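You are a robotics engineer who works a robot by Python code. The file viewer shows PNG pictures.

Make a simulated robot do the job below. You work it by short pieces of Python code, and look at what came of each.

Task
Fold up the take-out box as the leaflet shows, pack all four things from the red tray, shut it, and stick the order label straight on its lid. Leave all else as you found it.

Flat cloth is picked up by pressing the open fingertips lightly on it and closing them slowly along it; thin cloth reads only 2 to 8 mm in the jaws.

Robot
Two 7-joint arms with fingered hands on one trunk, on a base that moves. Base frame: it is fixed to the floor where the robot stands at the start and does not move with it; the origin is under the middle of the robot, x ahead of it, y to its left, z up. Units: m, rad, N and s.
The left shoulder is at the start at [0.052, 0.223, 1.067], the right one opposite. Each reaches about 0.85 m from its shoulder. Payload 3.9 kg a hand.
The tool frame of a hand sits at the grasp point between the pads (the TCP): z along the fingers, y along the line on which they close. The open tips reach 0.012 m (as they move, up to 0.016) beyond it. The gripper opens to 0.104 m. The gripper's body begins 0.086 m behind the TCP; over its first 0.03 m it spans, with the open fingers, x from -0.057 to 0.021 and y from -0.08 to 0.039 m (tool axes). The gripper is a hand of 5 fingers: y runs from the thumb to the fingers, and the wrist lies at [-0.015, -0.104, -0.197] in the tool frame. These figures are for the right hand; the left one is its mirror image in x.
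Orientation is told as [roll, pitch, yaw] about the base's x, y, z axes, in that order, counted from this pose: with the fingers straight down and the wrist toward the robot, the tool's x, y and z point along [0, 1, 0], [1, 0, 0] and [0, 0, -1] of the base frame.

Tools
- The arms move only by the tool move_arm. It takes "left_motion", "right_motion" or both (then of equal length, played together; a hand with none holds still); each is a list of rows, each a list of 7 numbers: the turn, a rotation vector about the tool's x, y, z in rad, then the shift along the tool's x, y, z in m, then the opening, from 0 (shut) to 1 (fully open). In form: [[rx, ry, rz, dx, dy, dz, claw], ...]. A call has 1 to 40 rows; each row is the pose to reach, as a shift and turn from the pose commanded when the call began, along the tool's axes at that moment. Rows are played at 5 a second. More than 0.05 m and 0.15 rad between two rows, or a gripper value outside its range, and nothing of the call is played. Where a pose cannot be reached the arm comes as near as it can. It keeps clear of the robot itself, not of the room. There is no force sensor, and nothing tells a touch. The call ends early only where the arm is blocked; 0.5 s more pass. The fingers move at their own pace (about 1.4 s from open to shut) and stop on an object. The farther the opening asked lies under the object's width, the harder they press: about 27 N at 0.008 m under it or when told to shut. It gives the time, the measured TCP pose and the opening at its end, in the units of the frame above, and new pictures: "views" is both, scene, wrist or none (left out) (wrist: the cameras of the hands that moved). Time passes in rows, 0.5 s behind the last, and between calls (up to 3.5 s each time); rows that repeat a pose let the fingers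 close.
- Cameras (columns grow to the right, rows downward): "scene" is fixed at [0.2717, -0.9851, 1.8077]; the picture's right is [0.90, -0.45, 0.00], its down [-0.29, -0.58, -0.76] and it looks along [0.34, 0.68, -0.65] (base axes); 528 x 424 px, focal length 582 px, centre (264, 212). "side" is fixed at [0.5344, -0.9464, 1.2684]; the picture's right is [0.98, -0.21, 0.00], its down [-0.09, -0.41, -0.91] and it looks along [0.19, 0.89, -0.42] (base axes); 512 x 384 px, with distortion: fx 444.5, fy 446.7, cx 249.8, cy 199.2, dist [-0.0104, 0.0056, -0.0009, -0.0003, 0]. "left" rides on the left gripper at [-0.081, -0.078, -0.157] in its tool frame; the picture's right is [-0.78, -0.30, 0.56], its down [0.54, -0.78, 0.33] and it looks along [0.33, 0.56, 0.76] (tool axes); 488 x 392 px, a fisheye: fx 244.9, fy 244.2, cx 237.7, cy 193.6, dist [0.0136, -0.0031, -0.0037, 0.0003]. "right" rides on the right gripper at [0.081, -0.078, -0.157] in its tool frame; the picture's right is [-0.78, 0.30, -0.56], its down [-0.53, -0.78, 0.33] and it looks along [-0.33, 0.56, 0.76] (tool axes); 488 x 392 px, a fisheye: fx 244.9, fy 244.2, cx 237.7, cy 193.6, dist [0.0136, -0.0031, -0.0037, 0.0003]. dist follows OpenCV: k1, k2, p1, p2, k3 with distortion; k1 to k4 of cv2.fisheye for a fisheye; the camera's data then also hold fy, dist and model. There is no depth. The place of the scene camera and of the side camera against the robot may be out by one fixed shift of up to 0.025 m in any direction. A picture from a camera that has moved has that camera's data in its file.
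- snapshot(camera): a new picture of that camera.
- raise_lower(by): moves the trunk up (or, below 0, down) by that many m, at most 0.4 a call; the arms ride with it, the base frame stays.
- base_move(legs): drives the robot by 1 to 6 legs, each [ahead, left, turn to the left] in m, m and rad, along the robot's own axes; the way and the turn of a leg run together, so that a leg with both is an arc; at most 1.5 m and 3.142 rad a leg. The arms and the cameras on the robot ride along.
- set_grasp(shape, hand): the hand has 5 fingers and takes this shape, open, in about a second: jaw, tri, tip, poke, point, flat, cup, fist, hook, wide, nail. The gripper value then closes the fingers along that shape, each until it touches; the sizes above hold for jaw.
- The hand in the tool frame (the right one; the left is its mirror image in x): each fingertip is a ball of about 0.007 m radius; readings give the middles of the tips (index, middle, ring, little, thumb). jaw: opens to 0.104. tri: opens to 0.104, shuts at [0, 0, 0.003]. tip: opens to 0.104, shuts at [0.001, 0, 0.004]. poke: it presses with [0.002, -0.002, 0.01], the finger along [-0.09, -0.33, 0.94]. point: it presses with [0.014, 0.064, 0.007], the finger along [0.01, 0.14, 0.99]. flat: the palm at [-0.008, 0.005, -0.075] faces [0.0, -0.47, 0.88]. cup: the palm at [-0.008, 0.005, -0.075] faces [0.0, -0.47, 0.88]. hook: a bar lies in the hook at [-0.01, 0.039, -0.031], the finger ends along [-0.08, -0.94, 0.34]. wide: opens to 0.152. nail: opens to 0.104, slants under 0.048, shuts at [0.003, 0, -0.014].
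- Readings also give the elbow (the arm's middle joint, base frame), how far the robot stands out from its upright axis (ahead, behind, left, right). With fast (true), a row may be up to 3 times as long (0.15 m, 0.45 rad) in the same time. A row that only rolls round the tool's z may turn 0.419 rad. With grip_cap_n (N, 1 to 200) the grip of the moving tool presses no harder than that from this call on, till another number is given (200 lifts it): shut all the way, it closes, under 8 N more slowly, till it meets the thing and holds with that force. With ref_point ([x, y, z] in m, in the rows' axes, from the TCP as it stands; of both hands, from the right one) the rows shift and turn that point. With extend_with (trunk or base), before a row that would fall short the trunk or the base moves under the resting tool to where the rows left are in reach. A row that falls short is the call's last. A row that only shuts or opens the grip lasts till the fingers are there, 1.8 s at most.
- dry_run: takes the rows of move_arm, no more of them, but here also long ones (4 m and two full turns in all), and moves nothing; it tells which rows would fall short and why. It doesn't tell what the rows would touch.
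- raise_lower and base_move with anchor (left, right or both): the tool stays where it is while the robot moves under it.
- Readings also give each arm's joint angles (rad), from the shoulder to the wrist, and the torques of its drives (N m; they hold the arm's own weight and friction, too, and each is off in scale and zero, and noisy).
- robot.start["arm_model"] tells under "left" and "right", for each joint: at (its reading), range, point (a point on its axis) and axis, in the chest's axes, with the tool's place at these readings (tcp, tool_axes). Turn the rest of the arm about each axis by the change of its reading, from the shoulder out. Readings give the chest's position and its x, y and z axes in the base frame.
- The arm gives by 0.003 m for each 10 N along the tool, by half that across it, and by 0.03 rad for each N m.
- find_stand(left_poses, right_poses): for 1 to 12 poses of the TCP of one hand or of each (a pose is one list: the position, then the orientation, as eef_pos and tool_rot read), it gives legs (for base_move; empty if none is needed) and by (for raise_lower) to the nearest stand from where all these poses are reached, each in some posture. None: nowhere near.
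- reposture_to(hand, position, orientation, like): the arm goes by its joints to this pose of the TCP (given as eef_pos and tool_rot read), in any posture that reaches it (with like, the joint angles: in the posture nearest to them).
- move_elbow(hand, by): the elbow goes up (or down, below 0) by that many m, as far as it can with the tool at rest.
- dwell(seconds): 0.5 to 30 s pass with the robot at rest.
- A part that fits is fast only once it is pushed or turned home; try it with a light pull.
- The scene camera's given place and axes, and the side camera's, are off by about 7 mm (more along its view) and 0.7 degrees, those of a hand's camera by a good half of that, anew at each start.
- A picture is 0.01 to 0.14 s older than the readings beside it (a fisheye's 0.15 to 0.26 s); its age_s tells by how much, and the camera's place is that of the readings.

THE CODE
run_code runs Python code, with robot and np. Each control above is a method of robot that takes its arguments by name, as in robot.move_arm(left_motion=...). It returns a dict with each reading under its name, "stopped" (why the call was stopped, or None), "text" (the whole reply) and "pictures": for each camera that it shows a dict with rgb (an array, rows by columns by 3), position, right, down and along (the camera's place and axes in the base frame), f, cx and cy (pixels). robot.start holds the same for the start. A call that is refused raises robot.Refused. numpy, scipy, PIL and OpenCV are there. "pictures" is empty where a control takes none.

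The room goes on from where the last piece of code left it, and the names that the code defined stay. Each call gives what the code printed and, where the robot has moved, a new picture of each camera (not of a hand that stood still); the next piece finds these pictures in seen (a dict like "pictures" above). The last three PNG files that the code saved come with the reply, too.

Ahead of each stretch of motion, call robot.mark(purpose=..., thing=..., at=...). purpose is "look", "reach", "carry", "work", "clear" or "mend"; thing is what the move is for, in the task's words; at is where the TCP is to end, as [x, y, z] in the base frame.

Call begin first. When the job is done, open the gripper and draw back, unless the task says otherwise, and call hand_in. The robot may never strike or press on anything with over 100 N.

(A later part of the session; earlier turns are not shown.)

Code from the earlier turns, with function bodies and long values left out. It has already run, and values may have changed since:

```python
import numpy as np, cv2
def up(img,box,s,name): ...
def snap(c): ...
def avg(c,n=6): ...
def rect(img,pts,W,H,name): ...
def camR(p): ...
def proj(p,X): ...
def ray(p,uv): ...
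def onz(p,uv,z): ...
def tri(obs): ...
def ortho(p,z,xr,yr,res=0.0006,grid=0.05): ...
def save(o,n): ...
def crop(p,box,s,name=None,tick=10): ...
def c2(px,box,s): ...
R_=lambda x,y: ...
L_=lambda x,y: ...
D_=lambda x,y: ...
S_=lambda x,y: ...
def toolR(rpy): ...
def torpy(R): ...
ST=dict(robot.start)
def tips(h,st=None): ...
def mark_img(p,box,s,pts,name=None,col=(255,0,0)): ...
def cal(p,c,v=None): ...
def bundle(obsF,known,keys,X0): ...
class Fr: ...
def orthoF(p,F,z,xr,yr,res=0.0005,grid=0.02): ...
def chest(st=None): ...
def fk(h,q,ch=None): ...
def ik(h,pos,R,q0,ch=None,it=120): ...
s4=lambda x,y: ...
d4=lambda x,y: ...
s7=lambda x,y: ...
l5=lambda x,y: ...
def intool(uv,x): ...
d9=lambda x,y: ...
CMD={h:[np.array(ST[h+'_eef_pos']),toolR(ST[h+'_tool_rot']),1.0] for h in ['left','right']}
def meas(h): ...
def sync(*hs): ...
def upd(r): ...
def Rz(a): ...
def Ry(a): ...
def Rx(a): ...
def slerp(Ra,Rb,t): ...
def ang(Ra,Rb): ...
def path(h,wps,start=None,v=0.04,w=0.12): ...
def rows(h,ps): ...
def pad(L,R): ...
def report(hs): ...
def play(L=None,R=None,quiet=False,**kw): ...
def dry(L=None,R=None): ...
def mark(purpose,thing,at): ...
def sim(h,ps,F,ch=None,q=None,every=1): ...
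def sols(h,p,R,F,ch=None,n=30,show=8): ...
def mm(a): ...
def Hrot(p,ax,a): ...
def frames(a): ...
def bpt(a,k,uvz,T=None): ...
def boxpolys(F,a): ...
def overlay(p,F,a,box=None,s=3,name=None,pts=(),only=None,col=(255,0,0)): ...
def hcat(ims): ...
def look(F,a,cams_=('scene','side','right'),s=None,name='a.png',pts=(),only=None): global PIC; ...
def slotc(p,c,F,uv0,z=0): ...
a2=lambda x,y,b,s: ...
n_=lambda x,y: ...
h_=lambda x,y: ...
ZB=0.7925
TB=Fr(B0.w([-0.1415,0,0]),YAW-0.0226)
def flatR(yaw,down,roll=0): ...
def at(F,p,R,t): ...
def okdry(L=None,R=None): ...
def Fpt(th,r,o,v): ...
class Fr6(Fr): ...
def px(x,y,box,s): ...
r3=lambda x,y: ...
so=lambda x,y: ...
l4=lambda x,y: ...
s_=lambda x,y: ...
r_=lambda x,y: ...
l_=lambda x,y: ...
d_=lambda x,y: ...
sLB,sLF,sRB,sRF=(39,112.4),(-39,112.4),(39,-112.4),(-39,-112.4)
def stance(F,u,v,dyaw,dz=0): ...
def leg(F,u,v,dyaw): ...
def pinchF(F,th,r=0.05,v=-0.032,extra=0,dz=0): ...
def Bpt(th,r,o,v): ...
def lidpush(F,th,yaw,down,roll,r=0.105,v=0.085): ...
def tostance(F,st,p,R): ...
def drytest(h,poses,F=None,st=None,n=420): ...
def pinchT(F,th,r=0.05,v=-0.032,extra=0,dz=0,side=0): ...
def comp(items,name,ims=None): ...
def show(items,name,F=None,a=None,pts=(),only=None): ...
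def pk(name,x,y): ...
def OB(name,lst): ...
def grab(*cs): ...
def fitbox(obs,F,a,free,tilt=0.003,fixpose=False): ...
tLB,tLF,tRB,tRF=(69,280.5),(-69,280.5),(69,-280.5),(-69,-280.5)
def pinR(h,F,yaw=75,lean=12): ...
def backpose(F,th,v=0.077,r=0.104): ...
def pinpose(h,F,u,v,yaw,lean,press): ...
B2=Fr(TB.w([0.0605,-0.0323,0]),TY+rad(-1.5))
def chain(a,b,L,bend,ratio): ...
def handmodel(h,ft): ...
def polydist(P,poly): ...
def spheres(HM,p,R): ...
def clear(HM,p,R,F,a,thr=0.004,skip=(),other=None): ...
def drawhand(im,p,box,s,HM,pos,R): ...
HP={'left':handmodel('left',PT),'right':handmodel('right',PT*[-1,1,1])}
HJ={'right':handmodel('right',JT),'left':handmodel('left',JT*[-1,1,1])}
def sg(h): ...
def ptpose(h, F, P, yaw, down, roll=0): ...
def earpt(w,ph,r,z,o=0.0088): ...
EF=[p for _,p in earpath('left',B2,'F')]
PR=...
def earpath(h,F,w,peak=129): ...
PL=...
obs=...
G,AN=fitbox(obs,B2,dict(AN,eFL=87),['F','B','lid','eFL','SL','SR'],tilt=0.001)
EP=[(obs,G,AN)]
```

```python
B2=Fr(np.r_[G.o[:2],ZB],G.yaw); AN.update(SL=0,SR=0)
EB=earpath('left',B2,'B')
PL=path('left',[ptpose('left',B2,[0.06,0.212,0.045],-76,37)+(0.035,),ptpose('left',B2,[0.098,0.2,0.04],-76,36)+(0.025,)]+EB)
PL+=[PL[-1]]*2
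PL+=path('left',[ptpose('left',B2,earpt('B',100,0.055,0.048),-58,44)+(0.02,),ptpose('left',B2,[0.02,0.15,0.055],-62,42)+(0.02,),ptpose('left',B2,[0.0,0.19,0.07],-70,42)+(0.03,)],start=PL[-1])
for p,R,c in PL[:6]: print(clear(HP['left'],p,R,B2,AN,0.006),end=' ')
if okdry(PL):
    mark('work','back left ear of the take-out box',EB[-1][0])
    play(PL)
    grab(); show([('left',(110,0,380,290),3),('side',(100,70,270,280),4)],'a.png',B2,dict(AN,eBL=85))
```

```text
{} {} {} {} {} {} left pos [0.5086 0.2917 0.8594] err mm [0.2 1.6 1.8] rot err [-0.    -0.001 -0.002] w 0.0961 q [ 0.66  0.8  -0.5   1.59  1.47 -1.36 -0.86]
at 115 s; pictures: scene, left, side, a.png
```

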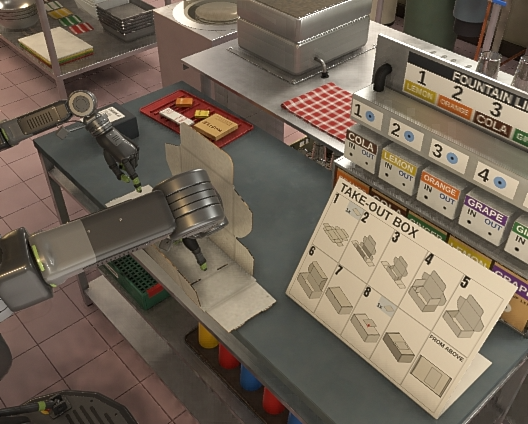

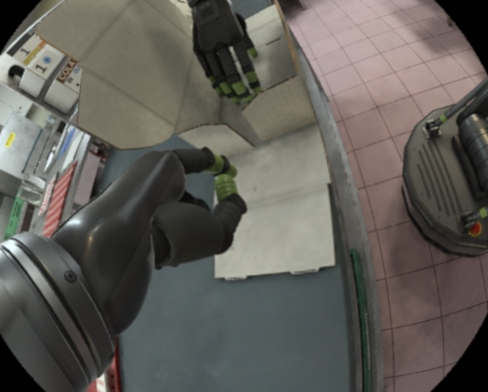

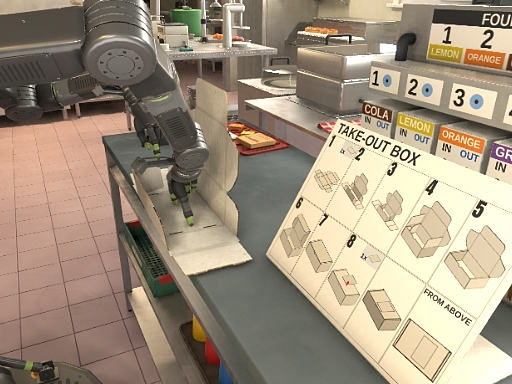

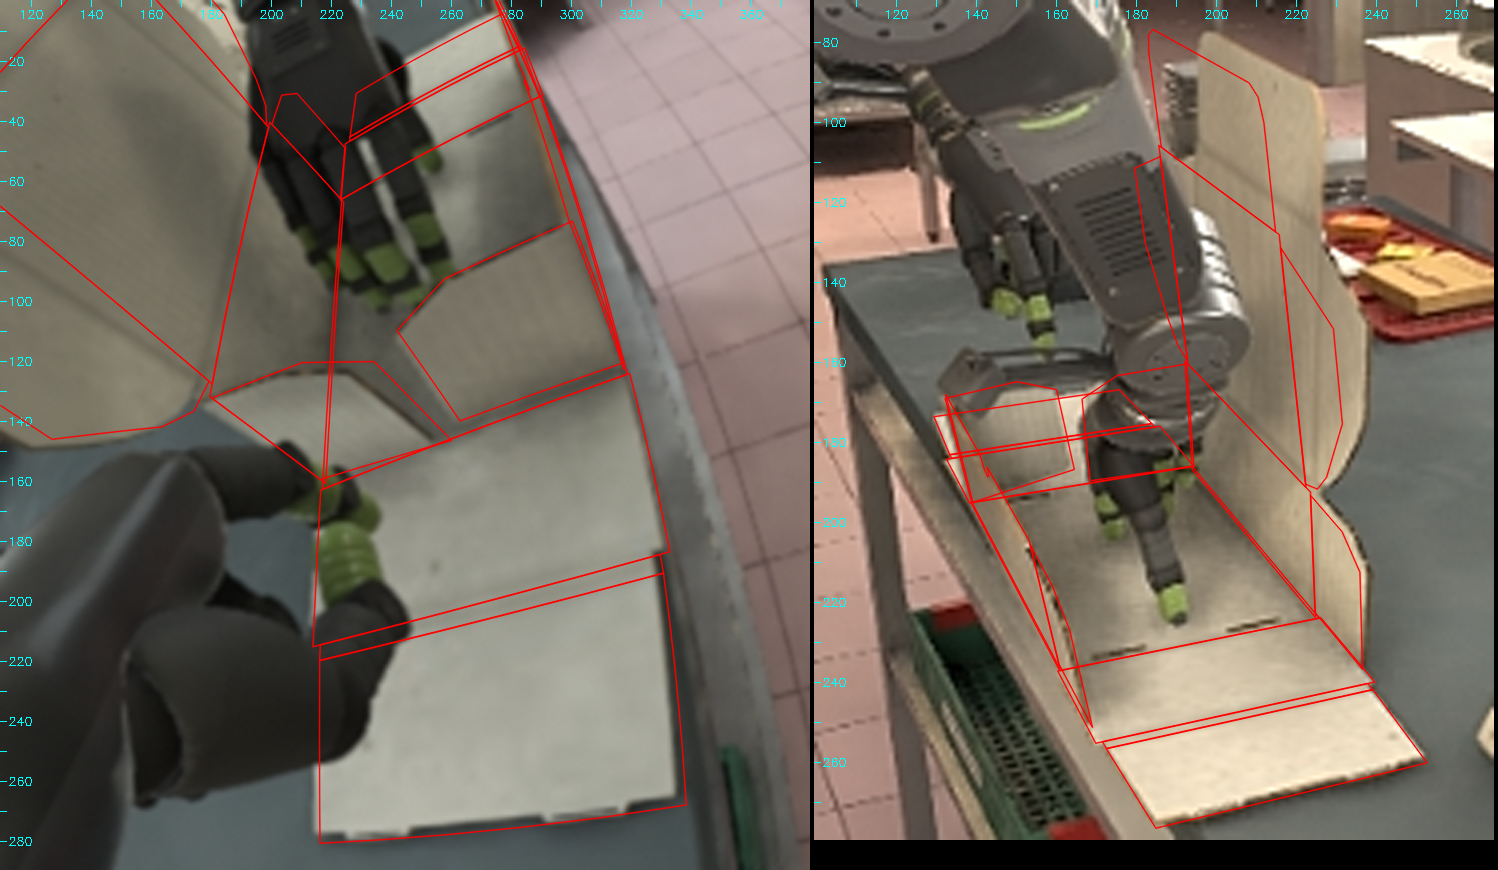

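```python
AN.update(B=87,lid=2.5,eBL=85)
def chk(PL,PR,HL,HR,F,a,thr=0.003,skip=()):
    PL,PR=pad(PL or [tuple(CMD['left'])],PR or [tuple(CMD['right'])])
    for i,(l,r) in enumerate(zip(PL,PR)):
        c1=clear(HL,l[0],l[1],F,a,thr,skip,other=(HR,r[0],r[1]));c2_=clear(HR,r[0],r[1],F,a,thr,skip)
        if c1 or c2_: print(i,'L',c1,'R',c2_)
TIPSKIP=('base:indexT','base:middleT','base:ringT','base:thumbT','table:thumbT','table:indexT','table:middleT','base:indexM','base:middleM')
mark('reach','base of the take-out box',B2.w([0,0.03,0.01]))
r=upd(robot.set_grasp(shape='jaw',hand='left')); sync('left')
p,R,_=CMD['right']
PR=path('right',[(p+[0,0,0.03],R,1,0.02),(B2.w([-0.005,-0.03,0.115]),R,1,0.04),ptpose('right',B2,[-0.11,0.17,0.115],-62,42)+(0.04,)])
pinR_=pinpose('left',B2,0.0,0.03,88,6,0.007)
PL=[tuple(CMD['left'])]*3+path('left',[(B2.w([-0.01,0.2,0.115]),None,1,0.03),(B2.w([-0.005,0.035,0.112]),pinR_[1],1,0.03),pinpose('left',B2,0.0,0.03,88,6,-0.012)+(0.035,),pinR_+(0.007,)])
chk(PL,PR,HJ['left'],HJ['right'],B2,AN,skip=TIPSKIP); print(len(PL),len(PR))
sim('right',PR,B2,every=4)
print(okdry(PL,PR))
```

```text
16 L {'table:thumbT': 1} R {}
17 L {'table:thumbT': -5} R {}
18 11
0 e0.000 [ 1.81  0.29 -2.49  1.49 -0.1   0.31  1.52] tcp [ 0.    -0.034  0.018] wr [-0.008 -0.141  0.214] el [-0.147 -0.304  0.429]
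4 e0.000 [ 2.07  0.3  -2.52  1.63 -0.08  0.39  1.65] tcp [-0.005 -0.03   0.115] wr [-0.013 -0.137  0.311] el [-0.17  -0.307  0.507]
8 e0.000 [ 2.16  0.9  -2.55  2.07 -1.09  0.32  2.54] tcp [-0.088 -0.166  0.112] wr [-0.116 -0.274  0.306] el [-0.269 -0.472  0.478]
10 e0.000 [ 2.22  1.29 -2.55  2.19 -1.37  0.52  2.7 ] tcp [-0.129 -0.235  0.11 ] wr [-0.168 -0.34   0.303] el [-0.366 -0.535  0.424]
True
at 116 s; pictures: scene, left, side
```

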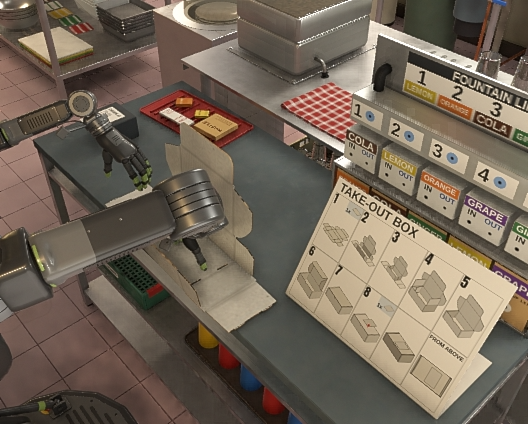

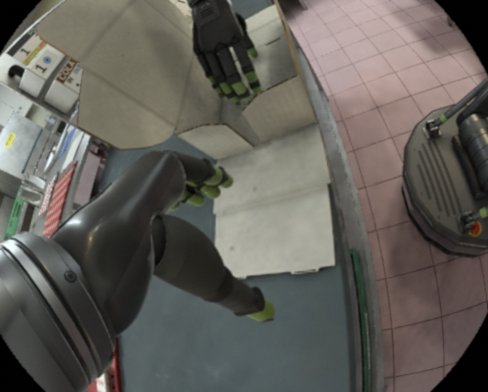

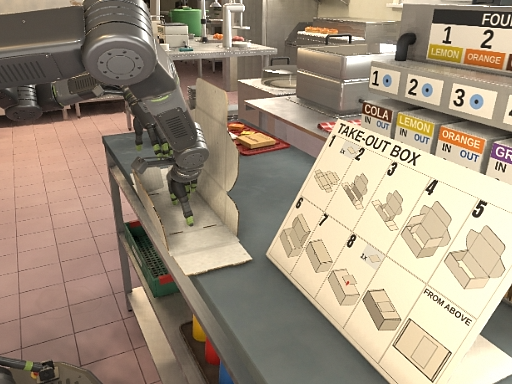

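```python
up_=(B2.w([-0.012,-0.035,0.125]),CMD['right'][1],1)
q0,_,_=ik('right',up_[0],up_[1],ST['right_joint angles'])
ex=ptpose('right',B2,[-0.125,0.175,0.09],-56,40)
for like in [[0.3,0.9,-0.4,1.9,1.3,-1.0,-0.5],[0.8,0.9,-0.9,2.0,1.2,-0.8,0.0]]:
    q1,e,pts=ik('right',ex[0],ex[1],like); print(q1.round(2),e,B2.l(pts[3]).round(3))
    for t in np.linspace(0,1,9):
        p,R,pts,_=fk('right',q0+(q1-q0)*t); print('  ',B2.l(p).round(3),clear(HJ['right'],p,R,B2,AN,0.012))
```

```text
[ 0.    1.22 -0.19  2.27  1.36 -0.94 -0.31] 5.712001058305252e-06 [-0.442 -0.53   0.262]
   [-0.012 -0.035  0.125] {}
   [-0.049  0.053  0.125] {}
   [-0.055  0.087  0.147] {}
   [-0.04   0.073  0.159] {}
   [-0.025  0.023  0.151] {}
   [-0.027 -0.047  0.127] {}
   [-0.051 -0.12   0.102] {'eFR:thumbT': 0}
   [-0.095 -0.186  0.085] {}
   [-0.15  -0.237  0.083] {}
[ 0.58  1.45 -0.9   2.27  1.41 -0.67 -0.24] 4.7746417267480144e-05 [-0.418 -0.547  0.338]
   [-0.012 -0.035  0.125] {}
   [-0.035  0.016  0.123] {}
   [-0.039  0.031  0.132] {}
   [-0.032  0.015  0.135] {}
   [-0.028 -0.026  0.128] {}
   [-0.036 -0.081  0.112] {'F:thumbT': 8, 'eFR:thumbT': 8}
   [-0.061 -0.14   0.095] {'eFR:thumbT': 8}
   [-0.1   -0.193  0.084] {}
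   [-0.15  -0.237  0.083] {}
at 116 s; pictures: none, as the robot has not moved
```

```python
p,R,_=CMD['right']
mark('clear','base of the take-out box',up_[0])
play(R=path('right',[(p+[0,0,0.025],R,1,0.025),up_+(0.045,)]),quiet=True)
ex=ptpose('right',B2,[-0.125,0.18,0.12],-56,40)
q1,e,pts=ik('right',ex[0],ex[1],[0.6,1.0,-0.7,2.0,1.3,-0.9,-0.2])
def repost(h,ps,like):
    r=upd(robot.reposture_to(hand=h,position=ps[0].tolist(),orientation=torpy(ps[1]).tolist(),like=list(map(float,like))))
    CMD[h]=[ps[0],ps[1],CMD[h][2]]; report([h]); return r
mark('reach','front right ear of the take-out box',ex[0])
repost('right',ex,q1)
r=upd(robot.set_grasp(shape='point',hand='right'))
PL=path('left',[(B2.w([-0.01,0.2,0.115]),None,1,0.035),(B2.w([-0.005,0.035,0.112]),pinR_[1],1,0.04),pinpose('left',B2,0.0,0.03,88,6,-0.012)+(0.035,),pinR_+(0.007,)])
EF=earpath('right',B2,'F')
PR=path('right',[ptpose('right',B2,earpt('F',-22,0.053,0.043),-55,40)+(0.012,)])
chk(PL,PR,HJ['left'],HP['right'],B2,AN,skip=TIPSKIP)
if okdry(PL,PR):
    mark('reach','base of the take-out box',PL[-1][0])
    play(PL,PR); print(B2.l(tips('left')).round(4))
    grab(); show([('left',(160,0,440,392),2),('right',(60,0,380,290),3)],'a.png',B2,AN)
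```

```text
right pos [ 0.4796 -0.2269  0.9047] err mm [ 0.1  0.6 -0.6] rot err [ 0.    -0.     0.003] w 0.0965 q [ 0.36  1.47 -0.58  2.29  1.5  -0.74 -0.27]
12 L {'table:thumbT': 1} R {}
13 L {'table:thumbT': -5} R {}
left pos [0.572  0.0691 0.8016] err mm [ 1.9 -2.3  5.8] rot err [-0.012 -0.006 -0.005] w 0.1013 q [ 0.78  0.34 -0.83  1.43  1.19 -1.24 -0.91]
right pos [ 0.4954 -0.2046  0.8289] err mm [-0.6 -0.3  0.6] rot err [-0.001  0.     0.004] w 0.0001 q [ 0.33  1.23 -0.68  2.15  1.25 -0.76 -0.26]
[[ 0.0004 -0.0317  0.0064]
 [ 0.0167 -0.0302  0.0077]
 [ 0.0335 -0.0316  0.0125]
 [ 0.0466 -0.0281  0.0341]
 [ 0.0023  0.087   0.0067]]
at 128 s; pictures: scene, right, left, side, a.png
```

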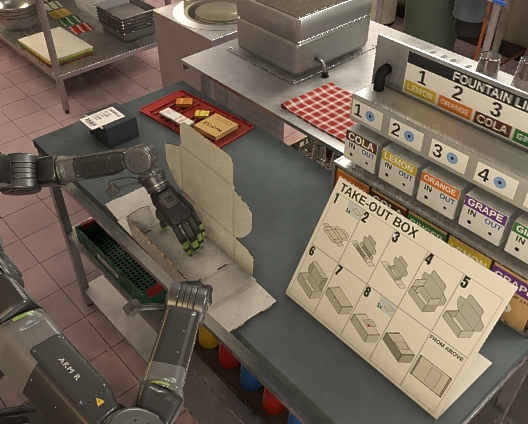

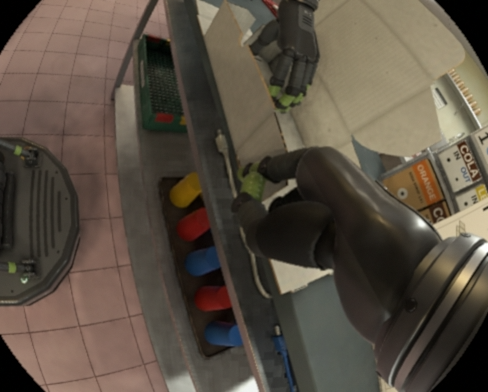

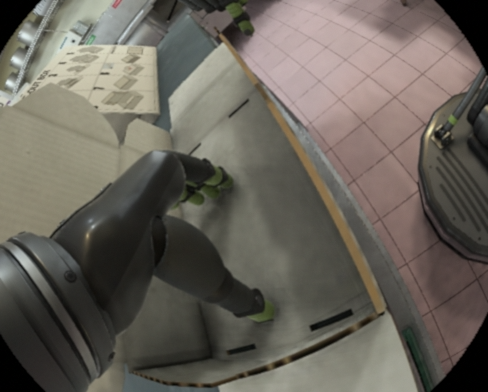

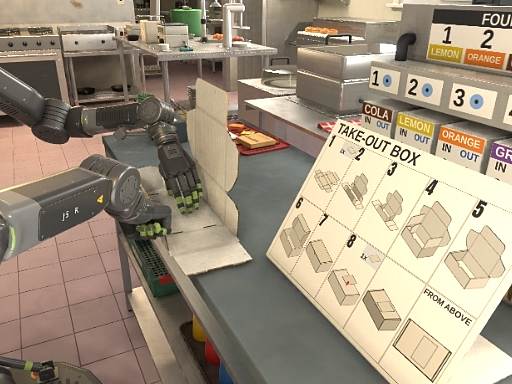

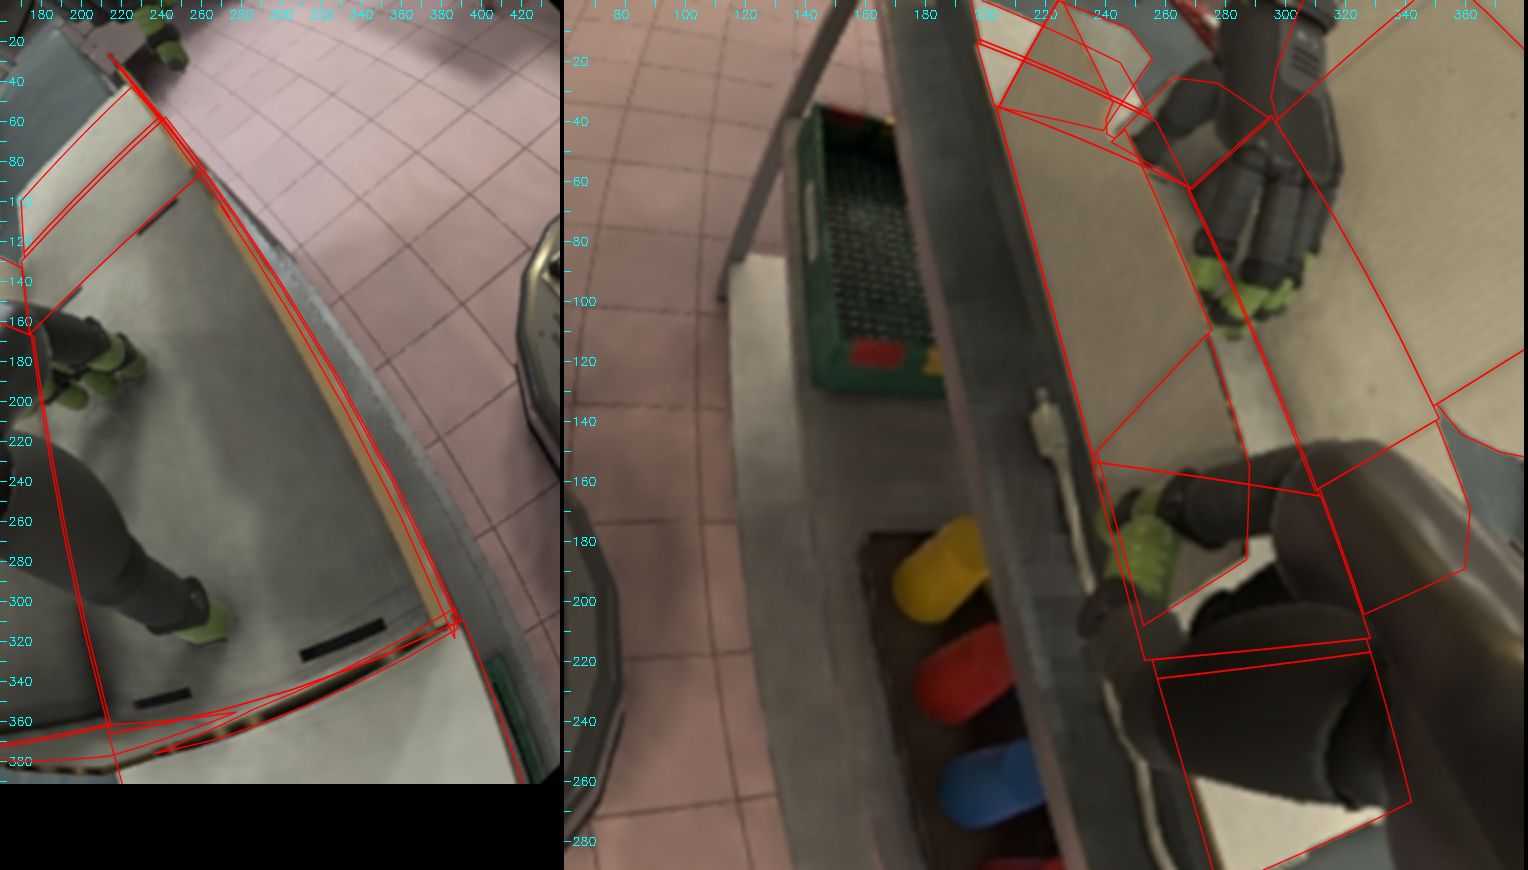

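```python
def roomclear(HM,p,R):
    Y=TB.l(spheres(HM,p,R)); r=HM[0][:,3]
    a=np.array([0.1556,-0.3054,0]); e1=np.array([0.14,0,0.2677]); L=np.linalg.norm(e1); e1/=L; e2=np.array([0,-1.,0]); n=np.cross(e1,e2)
    q=Y-a; s=q@e1; t=q@e2
    dl=np.sqrt((q@n)**2+np.clip(s-L,0,None)**2+np.clip(-t,0,None)**2)-r
    lo,hi=np.array([0.12,0.478,0]),np.array([0.262,0.6,0.075]); dd=np.linalg.norm(np.clip(lo-Y,0,None)+np.clip(Y-hi,0,None),axis=1)-r
    return round(dl.min(),3),round(dd.min(),3)
EF=earpath('right',B2,'F',128); EB=earpath('right',B2,'B',128)
PR=path('right',EF[1:]); PR+=[PR[-1]]*2
PR+=path('right',[ptpose('right',B2,earpt('F',100,0.053,0.045),-82,44)+(0.02,),ptpose('right',B2,[-0.02,0.15,0.05],-80,42)+(0.02,),ptpose('right',B2,[0.01,0.203,0.05],-78,40)+(0.03,),ptpose('right',B2,[0.06,0.212,0.045],-76,37)+(0.03,),ptpose('right',B2,[0.096,0.2,0.04],-76,36)+(0.025,)]+EB,start=PR[-1])
PR+=[PR[-1]]*2
PR+=path('right',[ptpose('right',B2,earpt('B',100,0.055,0.048),-58,44)+(0.02,),ptpose('right',B2,[0.02,0.15,0.055],-60,42)+(0.02,),ptpose('right',B2,[-0.03,0.18,0.055],-55,38)+(0.03,)],start=PR[-1])
lc=min(roomclear(HP['right'],p,R)[0] for p,R,c in PR); print(len(PR),lc)
if lc>0.015 and okdry(None,PR):
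    mark('work','right ears of the take-out box',EB[-1][0])
    play(R=PR)
    grab(); show([('scene',(120,170,290,340),4),('right',(100,0,400,290),3)],'a.png',B2,dict(AN,eFR=84,eBR=84))
```

```text
40 -0.001
at 128 s; pictures: none, as the robot has not moved
```

```python
print([roomclear(HP['right'],p,R)[0] for p,R,c in PR])
print(B2.l(TB.w([[0.1556,-0.3054,0],[0.2956,-0.319,0.2677]])).round(3))
for yw,dn,rl,z in [(-76,36,0,.04),(-65,45,0,.045),(-60,50,0,.045),(-70,50,0,.045),(-70,45,25,.045),(-55,55,0,.045)]:
    for ph in [-14,3,22]:
        ps=ptpose('right',B2,earpt('B',ph,0.055,z),yw,dn,rl); print(yw,dn,rl,ph,roomclear(HP['right'],ps[0],ps[1])[0],clear(HP['right'],ps[0],ps[1],B2,{**AN,'eFR':84,'eBR':max(ph,0)},0.005))
```

```text
[np.float64(0.186), np.float64(0.175), np.float64(0.157), np.float64(0.14), np.float64(0.132), np.float64(0.131), np.float64(0.136), np.float64(0.146), np.float64(0.15), np.float64(0.15), np.float64(0.15), np.float64(0.143), np.float64(0.133), np.float64(0.124), np.float64(0.117), np.float64(0.095), np.float64(0.075), np.float64(0.052), np.float64(0.028), np.float64(0.012), np.float64(-0.001), np.float64(0.004), np.float64(0.015), np.float64(0.023), np.float64(0.038), np.float64(0.057), np.float64(0.08), np.float64(0.103), np.float64(0.121), np.float64(0.134), np.float64(0.141), np.float64(0.141), np.float64(0.141), np.float64(0.131), np.float64(0.122), np.float64(0.11), np.float64(0.1), np.float64(0.11), np.float64(0.122), np.float64(0.136)]
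[[ 0.102 -0.273  0.   ]
 [ 0.243 -0.281  0.268]]
-76 36 0 -14 0.015 {}
-76 36 0 3 0.023 {'eBR:indexM': -5, 'eBR:indexT': -4}
-76 36 0 22 0.038 {'eBR:indexM': -3, 'eBR:indexT': -2}
-65 45 0 -14 0.03 {'eBR:thumbT': 4}
-65 45 0 3 0.039 {'eBR:indexM': -5, 'eBR:indexT': -4}
-65 45 0 22 0.053 {'eBR:indexM': -4, 'eBR:indexT': -3}
-60 50 0 -14 0.037 {'eBR:thumbT': 4}
-60 50 0 3 0.044 {'eBR:indexM': -4, 'eBR:indexT': -4}
-60 50 0 22 0.057 {'eBR:indexM': -4, 'eBR:indexT': -3}
-70 50 0 -14 0.031 {}
-70 50 0 3 0.039 {'eBR:indexM': -4, 'eBR:indexT': -4}
-70 50 0 22 0.053 {'eBR:indexM': -4, 'eBR:indexT': -3}
-70 45 25 -14 0.038 {'eBR:indexM': 2, 'eBR:indexT': 3}
-70 45 25 3 0.044 {'eBR:indexM': -9, 'eBR:indexT': -9}
-70 45 25 22 0.058 {'eBR:indexM': -9, 'eBR:indexT': -9}
-55 55 0 -14 0.042 {'eBR:thumbT': 5, 'flR:indexP': 2, 'flR:palm': 0}
-55 55 0 3 0.048 {'eBR:indexM': -3, 'eBR:indexT': -3, 'flR:palm': 5}
-55 55 0 22 0.061 {'eBR:indexM': -3, 'eBR:indexT': -3}
at 128 s; pictures: none, as the robot has not moved
```

```python
K=[(-20,-70,49,.045),(2,-70,49,.045),(22,-70,48,.045),(42,-69,46,.045),(62,-66,44,.045),(82,-62,43,.045),(100,-58,44,.046),(116,-55,46,.048),(128,-53,47,.05)]
EB=[ptpose('right',B2,earpt('B',ph,0.055,z)+[0.002,0,0],yw,dn)+(0.025,) for ph,yw,dn,z in K]
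PR=path('right',EF[1:]); PR+=[PR[-1]]*2
PR+=path('right',[ptpose('right',B2,earpt('F',100,0.053,0.045),-82,44)+(0.02,),ptpose('right',B2,[-0.02,0.15,0.05],-80,44)+(0.02,),ptpose('right',B2,[0.01,0.2,0.05],-76,46)+(0.03,),ptpose('right',B2,[0.06,0.206,0.047],-72,49)+(0.03,),ptpose('right',B2,[0.096,0.198,0.045],-70,50)+(0.025,)]+EB,start=PR[-1])
PR+=[PR[-1]]*2
PR+=path('right',[ptpose('right',B2,earpt('B',100,0.055,0.048),-58,44)+(0.02,),ptpose('right',B2,[0.02,0.15,0.055],-60,42)+(0.02,),ptpose('right',B2,[-0.03,0.18,0.055],-55,38)+(0.03,)],start=PR[-1])
lc=min(roomclear(HP['right'],p,R)[0] for p,R,c in PR); print(len(PR),lc)
for p,R,c in PR[16:23]: print(clear(HP['right'],p,R,B2,dict(AN,eFR=84),0.004),end=' ')
if lc>0.012 and okdry(None,PR):
    mark('work','right ears of the take-out box',EB[-1][0])
    play(R=PR)
    grab(); show([('scene',(120,170,290,340),4),('right',(100,0,400,290),3)],'a.png',B2,dict(AN,eFR=84,eBR=84))
```

```text
40 0.013
{} {} {} {} {} {} {} right pos [ 0.5715 -0.207   0.8379] err mm [ 0.3 -0.6 -0.1] rot err [ 0.002  0.    -0.001] w 0.0001 q [ 0.5   1.11 -0.69  1.91  1.44 -0.85 -0.47]
at 138 s; pictures: scene, right, left, side, a.png
```

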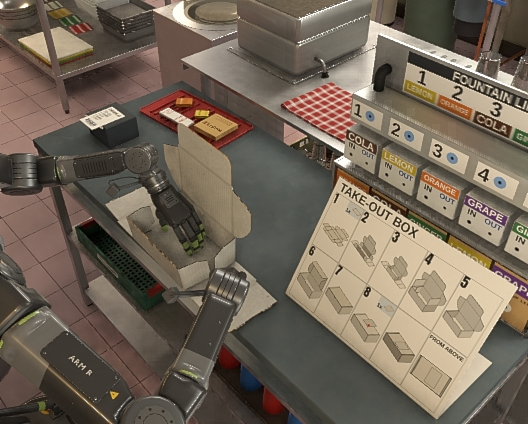

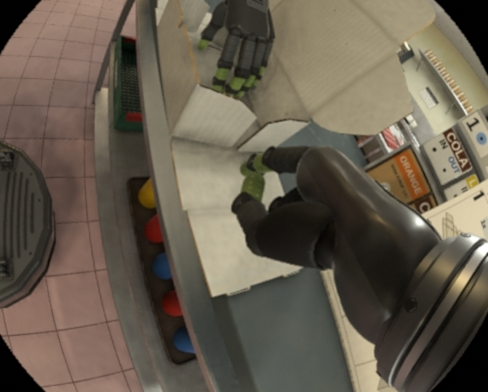

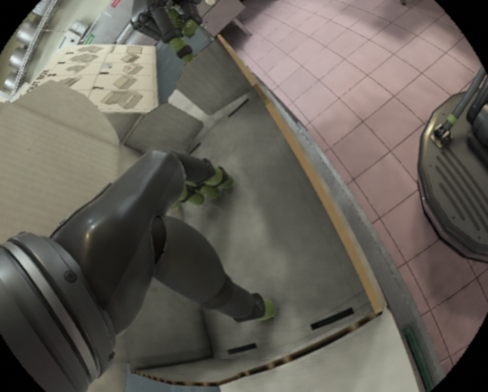

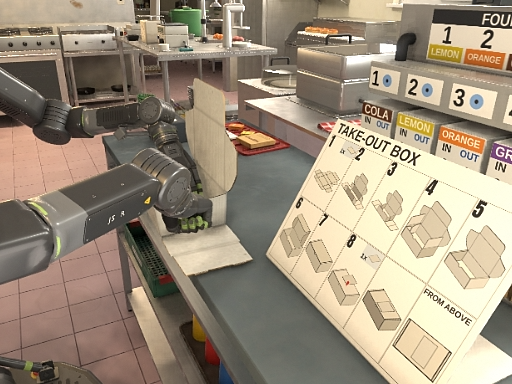

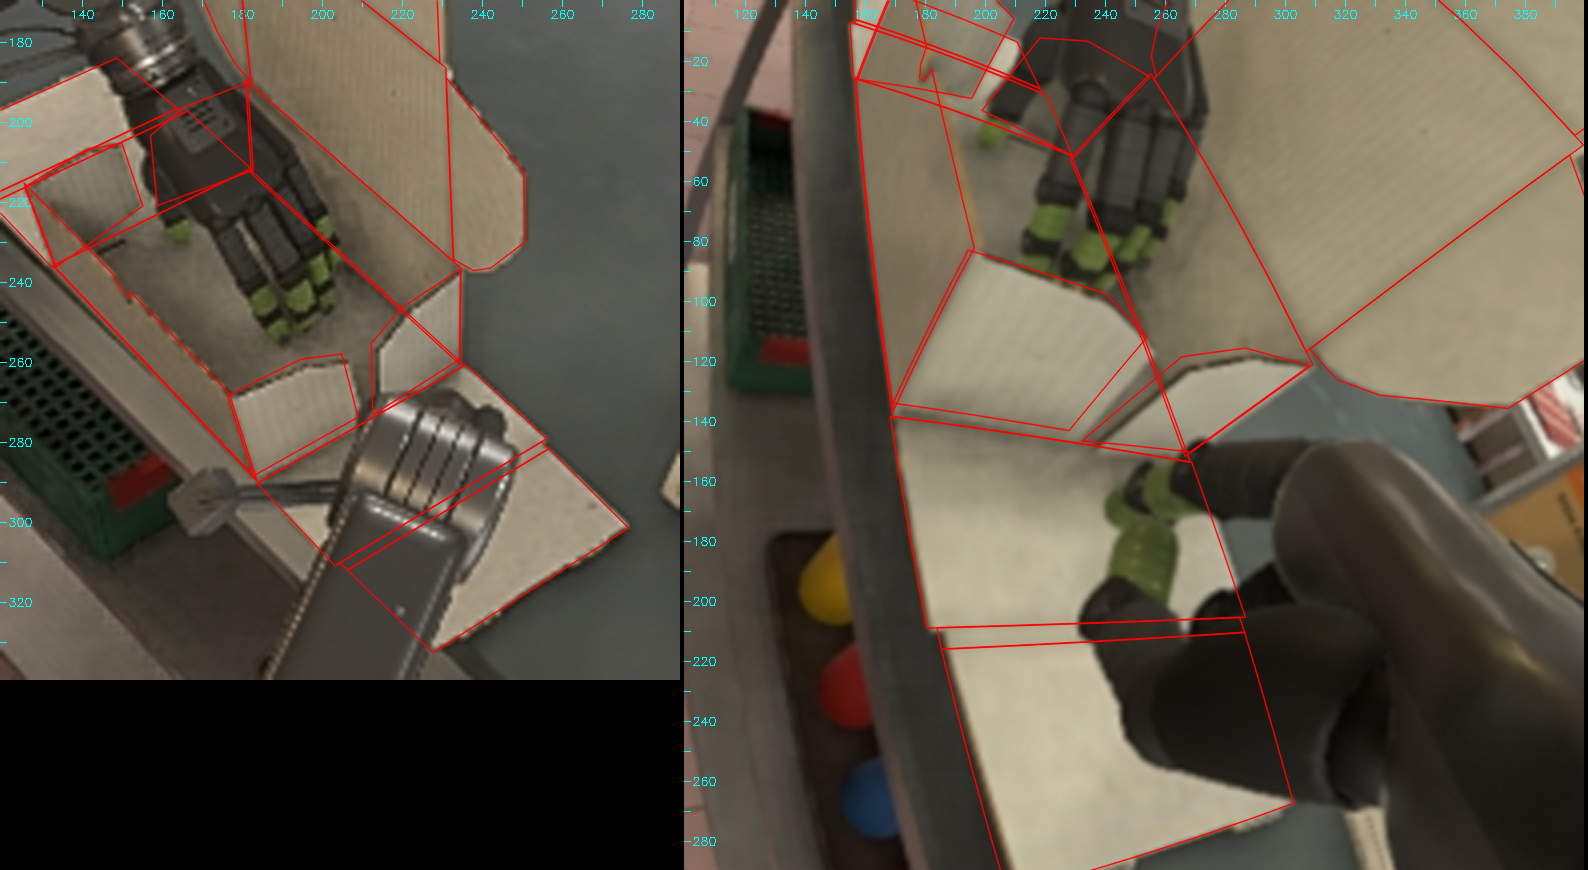

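```python
AN.update(F=84.5,eFR=81,eBR=82)
def sidept(th,ps,rho,u,o=0.009):
    a=dict(SL=th,TL=ps*0.55,IL=ps*0.45); return bpt(a,'IL',(u*1000,205+rho*1000,-1.2-o*1000))
def sideang(h,th,ps): s=h[0].upper(); return {'S'+s:th,'T'+s:ps*0.55,'I'+s:ps*0.45}
def edge_u(F,v,d):   # box u of a point d in front of the table's edge at box v
    a=TB.l(F.w([0,v,0]))[0]; return (-d-a)/np.cos(F.yaw-TB.yaw)
def liftpath(h,F):
    g=sg(h); ue=edge_u(F,g*0.255,0.0100); print('edge',ue)
    W=[((0,0),ptpose(h,F,[ue-0.035,0.245,0.025],-35,12)+(0.035,)),((0,0),ptpose(h,F,[ue-0.022,0.255,-0.02],-25,-5)+(0.025,)),((0,0),ptpose(h,F,[ue,0.255,-0.02],-25,-5)+(0.012,)),((7,5),ptpose(h,F,[ue,0.255,0.012],-25,-5)+(0.011,))]
    for th,ps,u,yw,dn in [(14,11,-0.052,-27,-3),(26,21,-0.048,-31,0),(39,30,-0.046,-36,4),(52,33,-0.045,-41,8),(65,34,-0.045,-46,12),(78,35,-0.045,-50,16),(89,36,-0.045,-54,20),(90,50,-0.045,-56,24)]:
        W.append(((th,ps),ptpose(h,F,sidept(th,ps,0.052,u),yw,dn)+(0.02,)))
    return W
W=liftpath('right',B2)
for (th,ps),w in W: print(th,ps,clear(HP['right'],w[0],w[1],B2,{**AN,**sideang('right',th,ps)},0.004,other=(HJ['left'],*CMD['left'][:2])),roomclear(HP['right'],w[0],w[1])[0])
PR=path('right',[w for _,w in W]); print(len(PR)); sim('right',PR,B2,every=5); print(okdry(None,PR))
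```

```text
edge -0.06400224488627186
0 0 {} 0.185
0 0 {} 0.152
0 0 {'IR:indexM': 3, 'IR:indexT': 3, 'table:indexT': 3} 0.133
7 5 {'IR:indexM': 0, 'IR:indexT': -4} 0.147
14 11 {'IR:indexM': -8, 'IR:indexT': -8} 0.147
26 21 {'IR:indexM': -3, 'IR:indexT': -2} 0.162
39 30 {'IR:indexM': 3, 'IR:indexT': 1} 0.181
52 33 {'IR:indexT': 1} 0.188
65 34 {'IR:indexT': 1} 0.192
78 35 {'IR:indexT': 1} 0.199
89 36 {'IR:indexT': 1} 0.206
90 50 {'IR:indexT': 1} 0.209
28
0 e0.000 [ 0.35  1.2  -0.66  1.97  1.44 -0.63 -0.46] tcp [-0.072 -0.251  0.034] wr [-0.151 -0.368  0.207] el [-0.403 -0.527  0.26 ]
5 e0.000 [-0.53  0.61  0.14  1.89  2.03 -0.46 -1.55] tcp [-0.13  -0.287 -0.032] wr [-0.295 -0.406  0.06 ] el [-0.586 -0.418  0.144]
10 e0.000 [-0.37  0.29  0.24  1.65  2.17 -0.66 -1.91] tcp [-0.096 -0.285 -0.061] wr [-0.286 -0.391 -0.01 ] el [-0.566 -0.326  0.085]
15 e0.000 [-0.4   0.55  0.14  1.86  2.07 -0.45 -1.58] tcp [-0.082 -0.279  0.003] wr [-0.262 -0.396  0.067] el [-0.56 -0.4   0.12]
20 e0.000 [-0.13  1.22 -0.35  2.1   1.89 -0.09 -0.92] tcp [-0.075 -0.228  0.078] wr [-0.217 -0.371  0.176] el [-0.46  -0.532  0.259]
25 e0.000 [ 0.56  1.21 -0.89  2.14  1.28 -0.38 -0.18] tcp [-0.07  -0.164  0.102] wr [-0.169 -0.315  0.234] el [-0.382 -0.527  0.273]
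27 e0.000 [ 0.66  1.1  -0.91  2.12  1.26 -0.59 -0.16] tcp [-0.068 -0.14   0.1  ] wr [-0.148 -0.286  0.249] el [-0.352 -0.51   0.254]
True
at 140 s; pictures: scene, side
```

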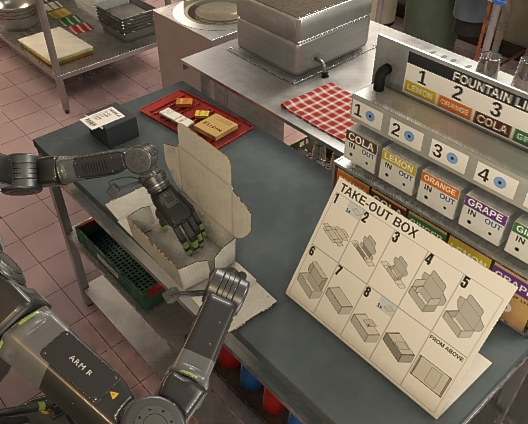

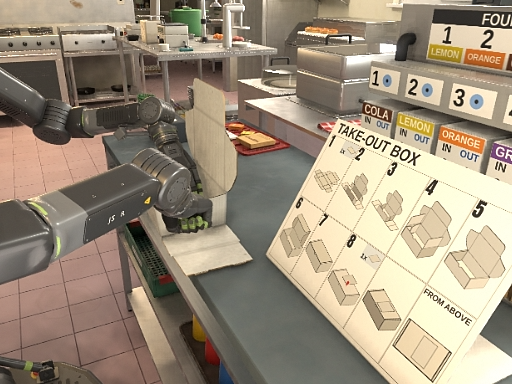

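```python
mark('work','right side wall of the take-out box',PR[-1][0])
play(R=PR); print(B2.l(tips('right'))[0].round(4),sidept(90,50,0.052,-0.045).round(4),ST['right_joint torques'],B2.l(tips('left')).round(4))
grab(); show([('scene',(120,170,290,340),3),('left',(90,0,330,240),3),('right',(100,0,400,290),2)],'a.png',B2,{**AN,**sideang('right',90,50),'eFR':90,'eBR':90})
```

```text
right pos [ 0.5383 -0.1123  0.8927] err mm [ 0.4 -2.2  0.6] rot err [ 0.006 -0.001  0.002] w 0.096 q [ 1.97  1.01 -2.5   2.12  2.48  0.1  -1.02]
[-0.0467 -0.0877  0.1209] [-0.045   0.0818  0.1247] [9.66, -4.54, 5.44, 2.25, -0.11, 0.3, 0.02] [[ 0.0003 -0.0309  0.0068]
 [ 0.0175 -0.0307  0.0078]
 [ 0.0334 -0.0309  0.013 ]
 [ 0.0465 -0.0274  0.0346]
 [ 0.0015  0.0852  0.008 ]]
at 148 s; pictures: scene, right, side, a.png
```

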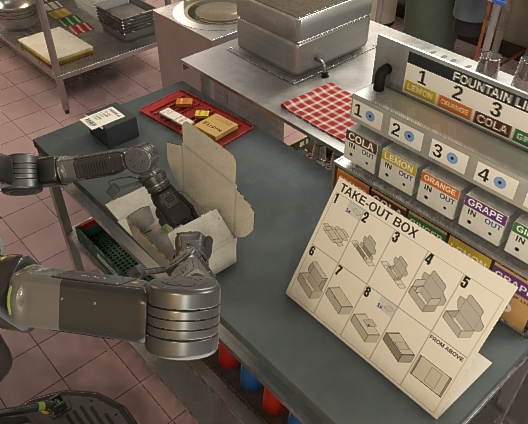

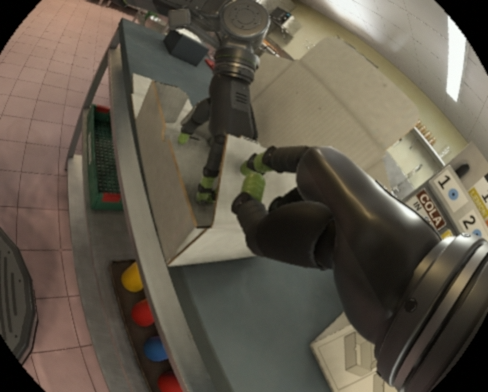

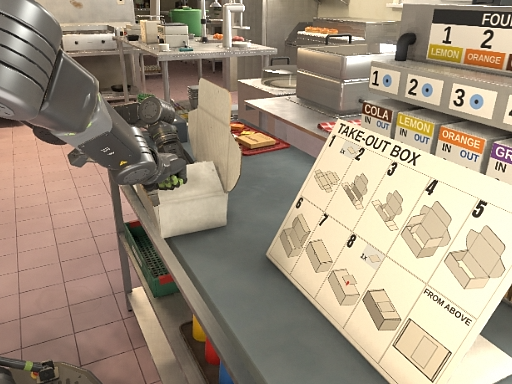

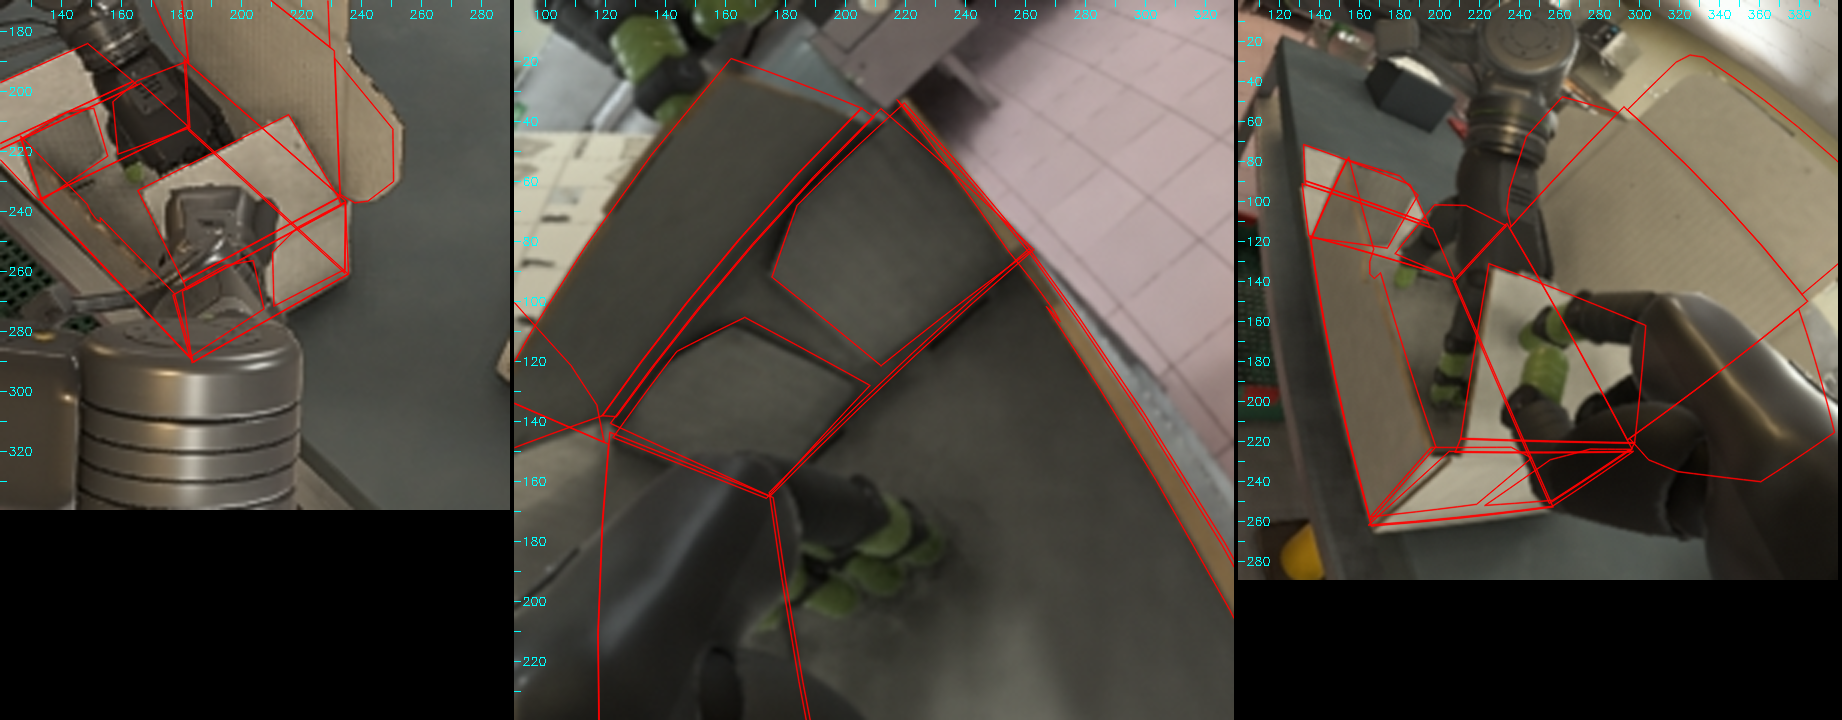

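```python
W=[ptpose('right',B2,sidept(th,ps,0.052,u),yw,dn)+(0.03,) for th,ps,u,yw,dn in [(86,34,-0.045,-58,24),(72,24,-0.045,-61,24),(58,14,-0.04,-65,24),(44,6,-0.03,-70,24)]]
PR=path('right',W)
mark('clear','right side wall of the take-out box',PR[-1][0])
play(R=PR); print(B2.l(tips('right'))[0].round(4),ST['right_elbow'])
grab(); show([('scene',(140,170,290,340),4),('left',(60,0,300,200),3),('right',(100,20,400,290),2)],'a.png')
```

```text
right pos [ 0.5989 -0.2444  0.8619] err mm [ 0.8 -1.2  1.5] rot err [ 0.007 -0.004  0.002] w 0.0 q [ 1.42  1.25 -1.83  1.6   2.69 -0.74 -1.63]
[-0.0311 -0.2253  0.0904] [0.3557, -0.5469, 1.1443]
at 151 s; pictures: scene, right, side, a.png
```

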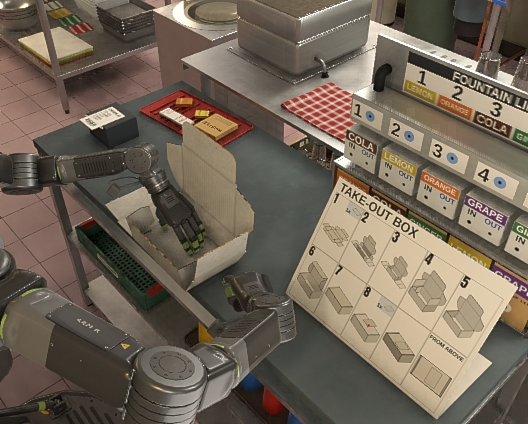

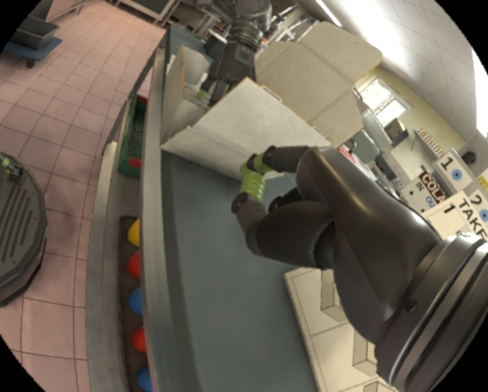

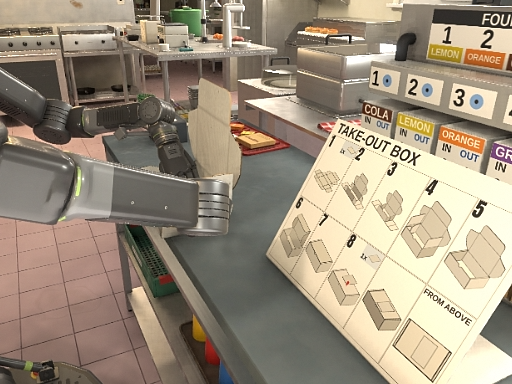

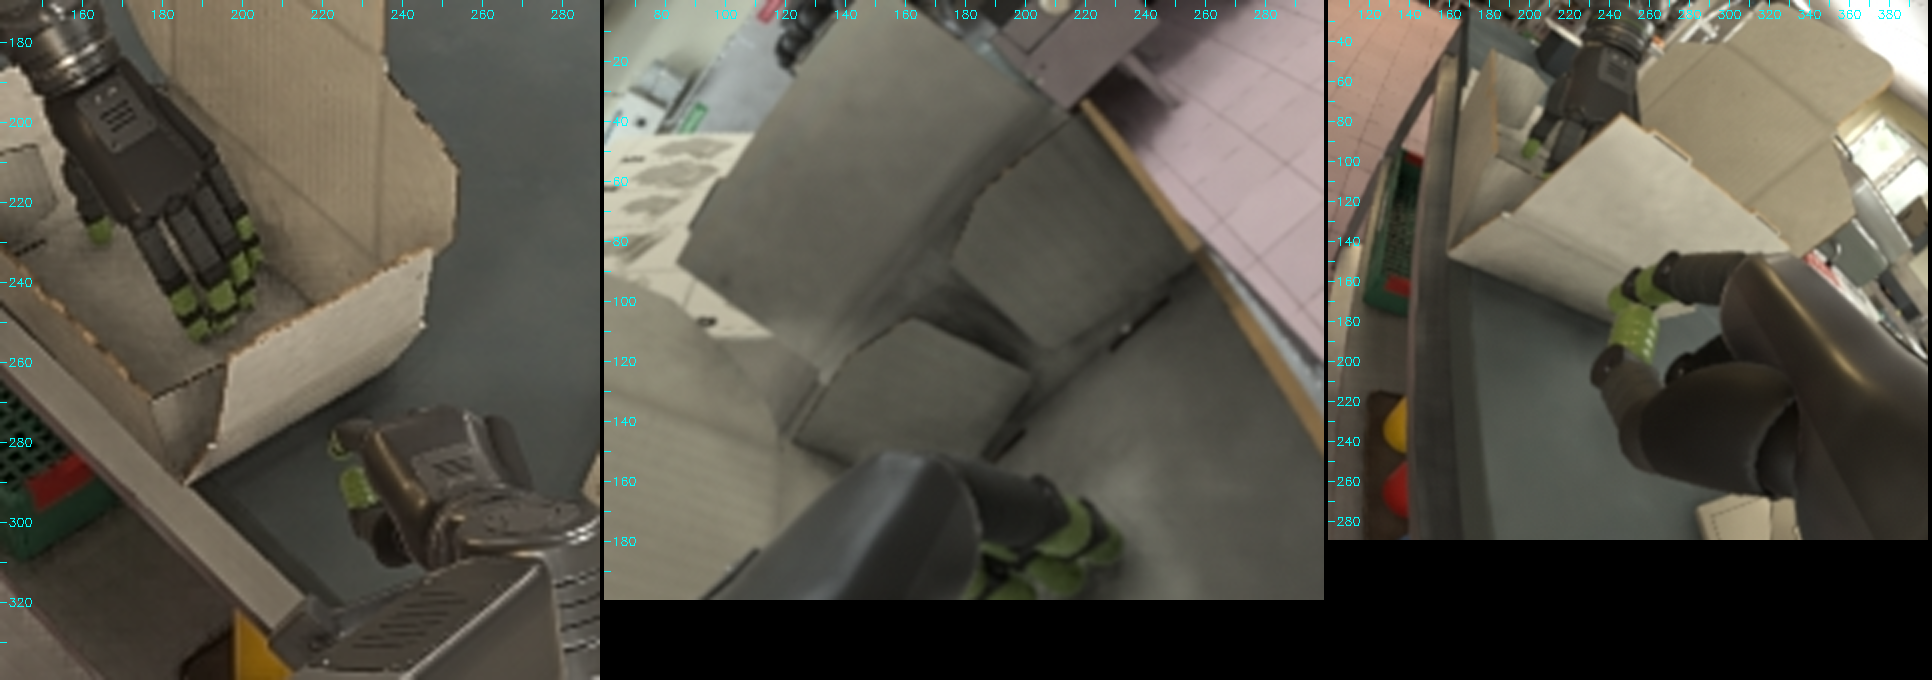

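```python
obs=OB('a.png',[('IR',tRF,229,354),('IR',tRB,433,249),('SR',(-75.5,-198,-1.2),212,446),('SR',(76,-198,-1.2),423,324),('SR',(-75.5,-119,-2.4),186,485),('F',(-153,-115.5),150,398),('lid',(298,-105),385,68),
('IR',tRB,677,262),('F',(-153,-115.5,-1.2),1084,102),('eBR',(136,-186),912,317),('eBR',(78,-186),1033,377),('eFR',(-135,-186),947,263),('base',sRF,1140,324),
('IR',tRF,1622,116),('SR',(-75.5,-198,-1.2),1506,215),('SR',(-75.5,-119,-2.4),1449,256),('IR',tRB,1788,248)])
G,AN2=fitbox(obs,B2,{**AN,'SR':60,'TR':15,'IR':5},['SR','TR','IR','F','B','eFR','eBR'],tilt=0.001); EP.append((obs,G,AN2))
```

```text
pose in table frame [ 0.068  -0.0301 -0.0004] yaw deg -2.8 roll,pitch [0.4 0.2] {'SR': 60.2, 'TR': -6.0, 'IR': 25.0, 'F': 81.7, 'B': 84.7, 'eFR': 84.6, 'eBR': 84.4}
 res [0.7 2.  0.9 1.6 0.7 1.2 1.7 1.3 1.1 0.7 1.5 0.  0.9 1.5 1.3 1.6 1.6]
at 151 s; pictures: none, as the robot has not moved
```

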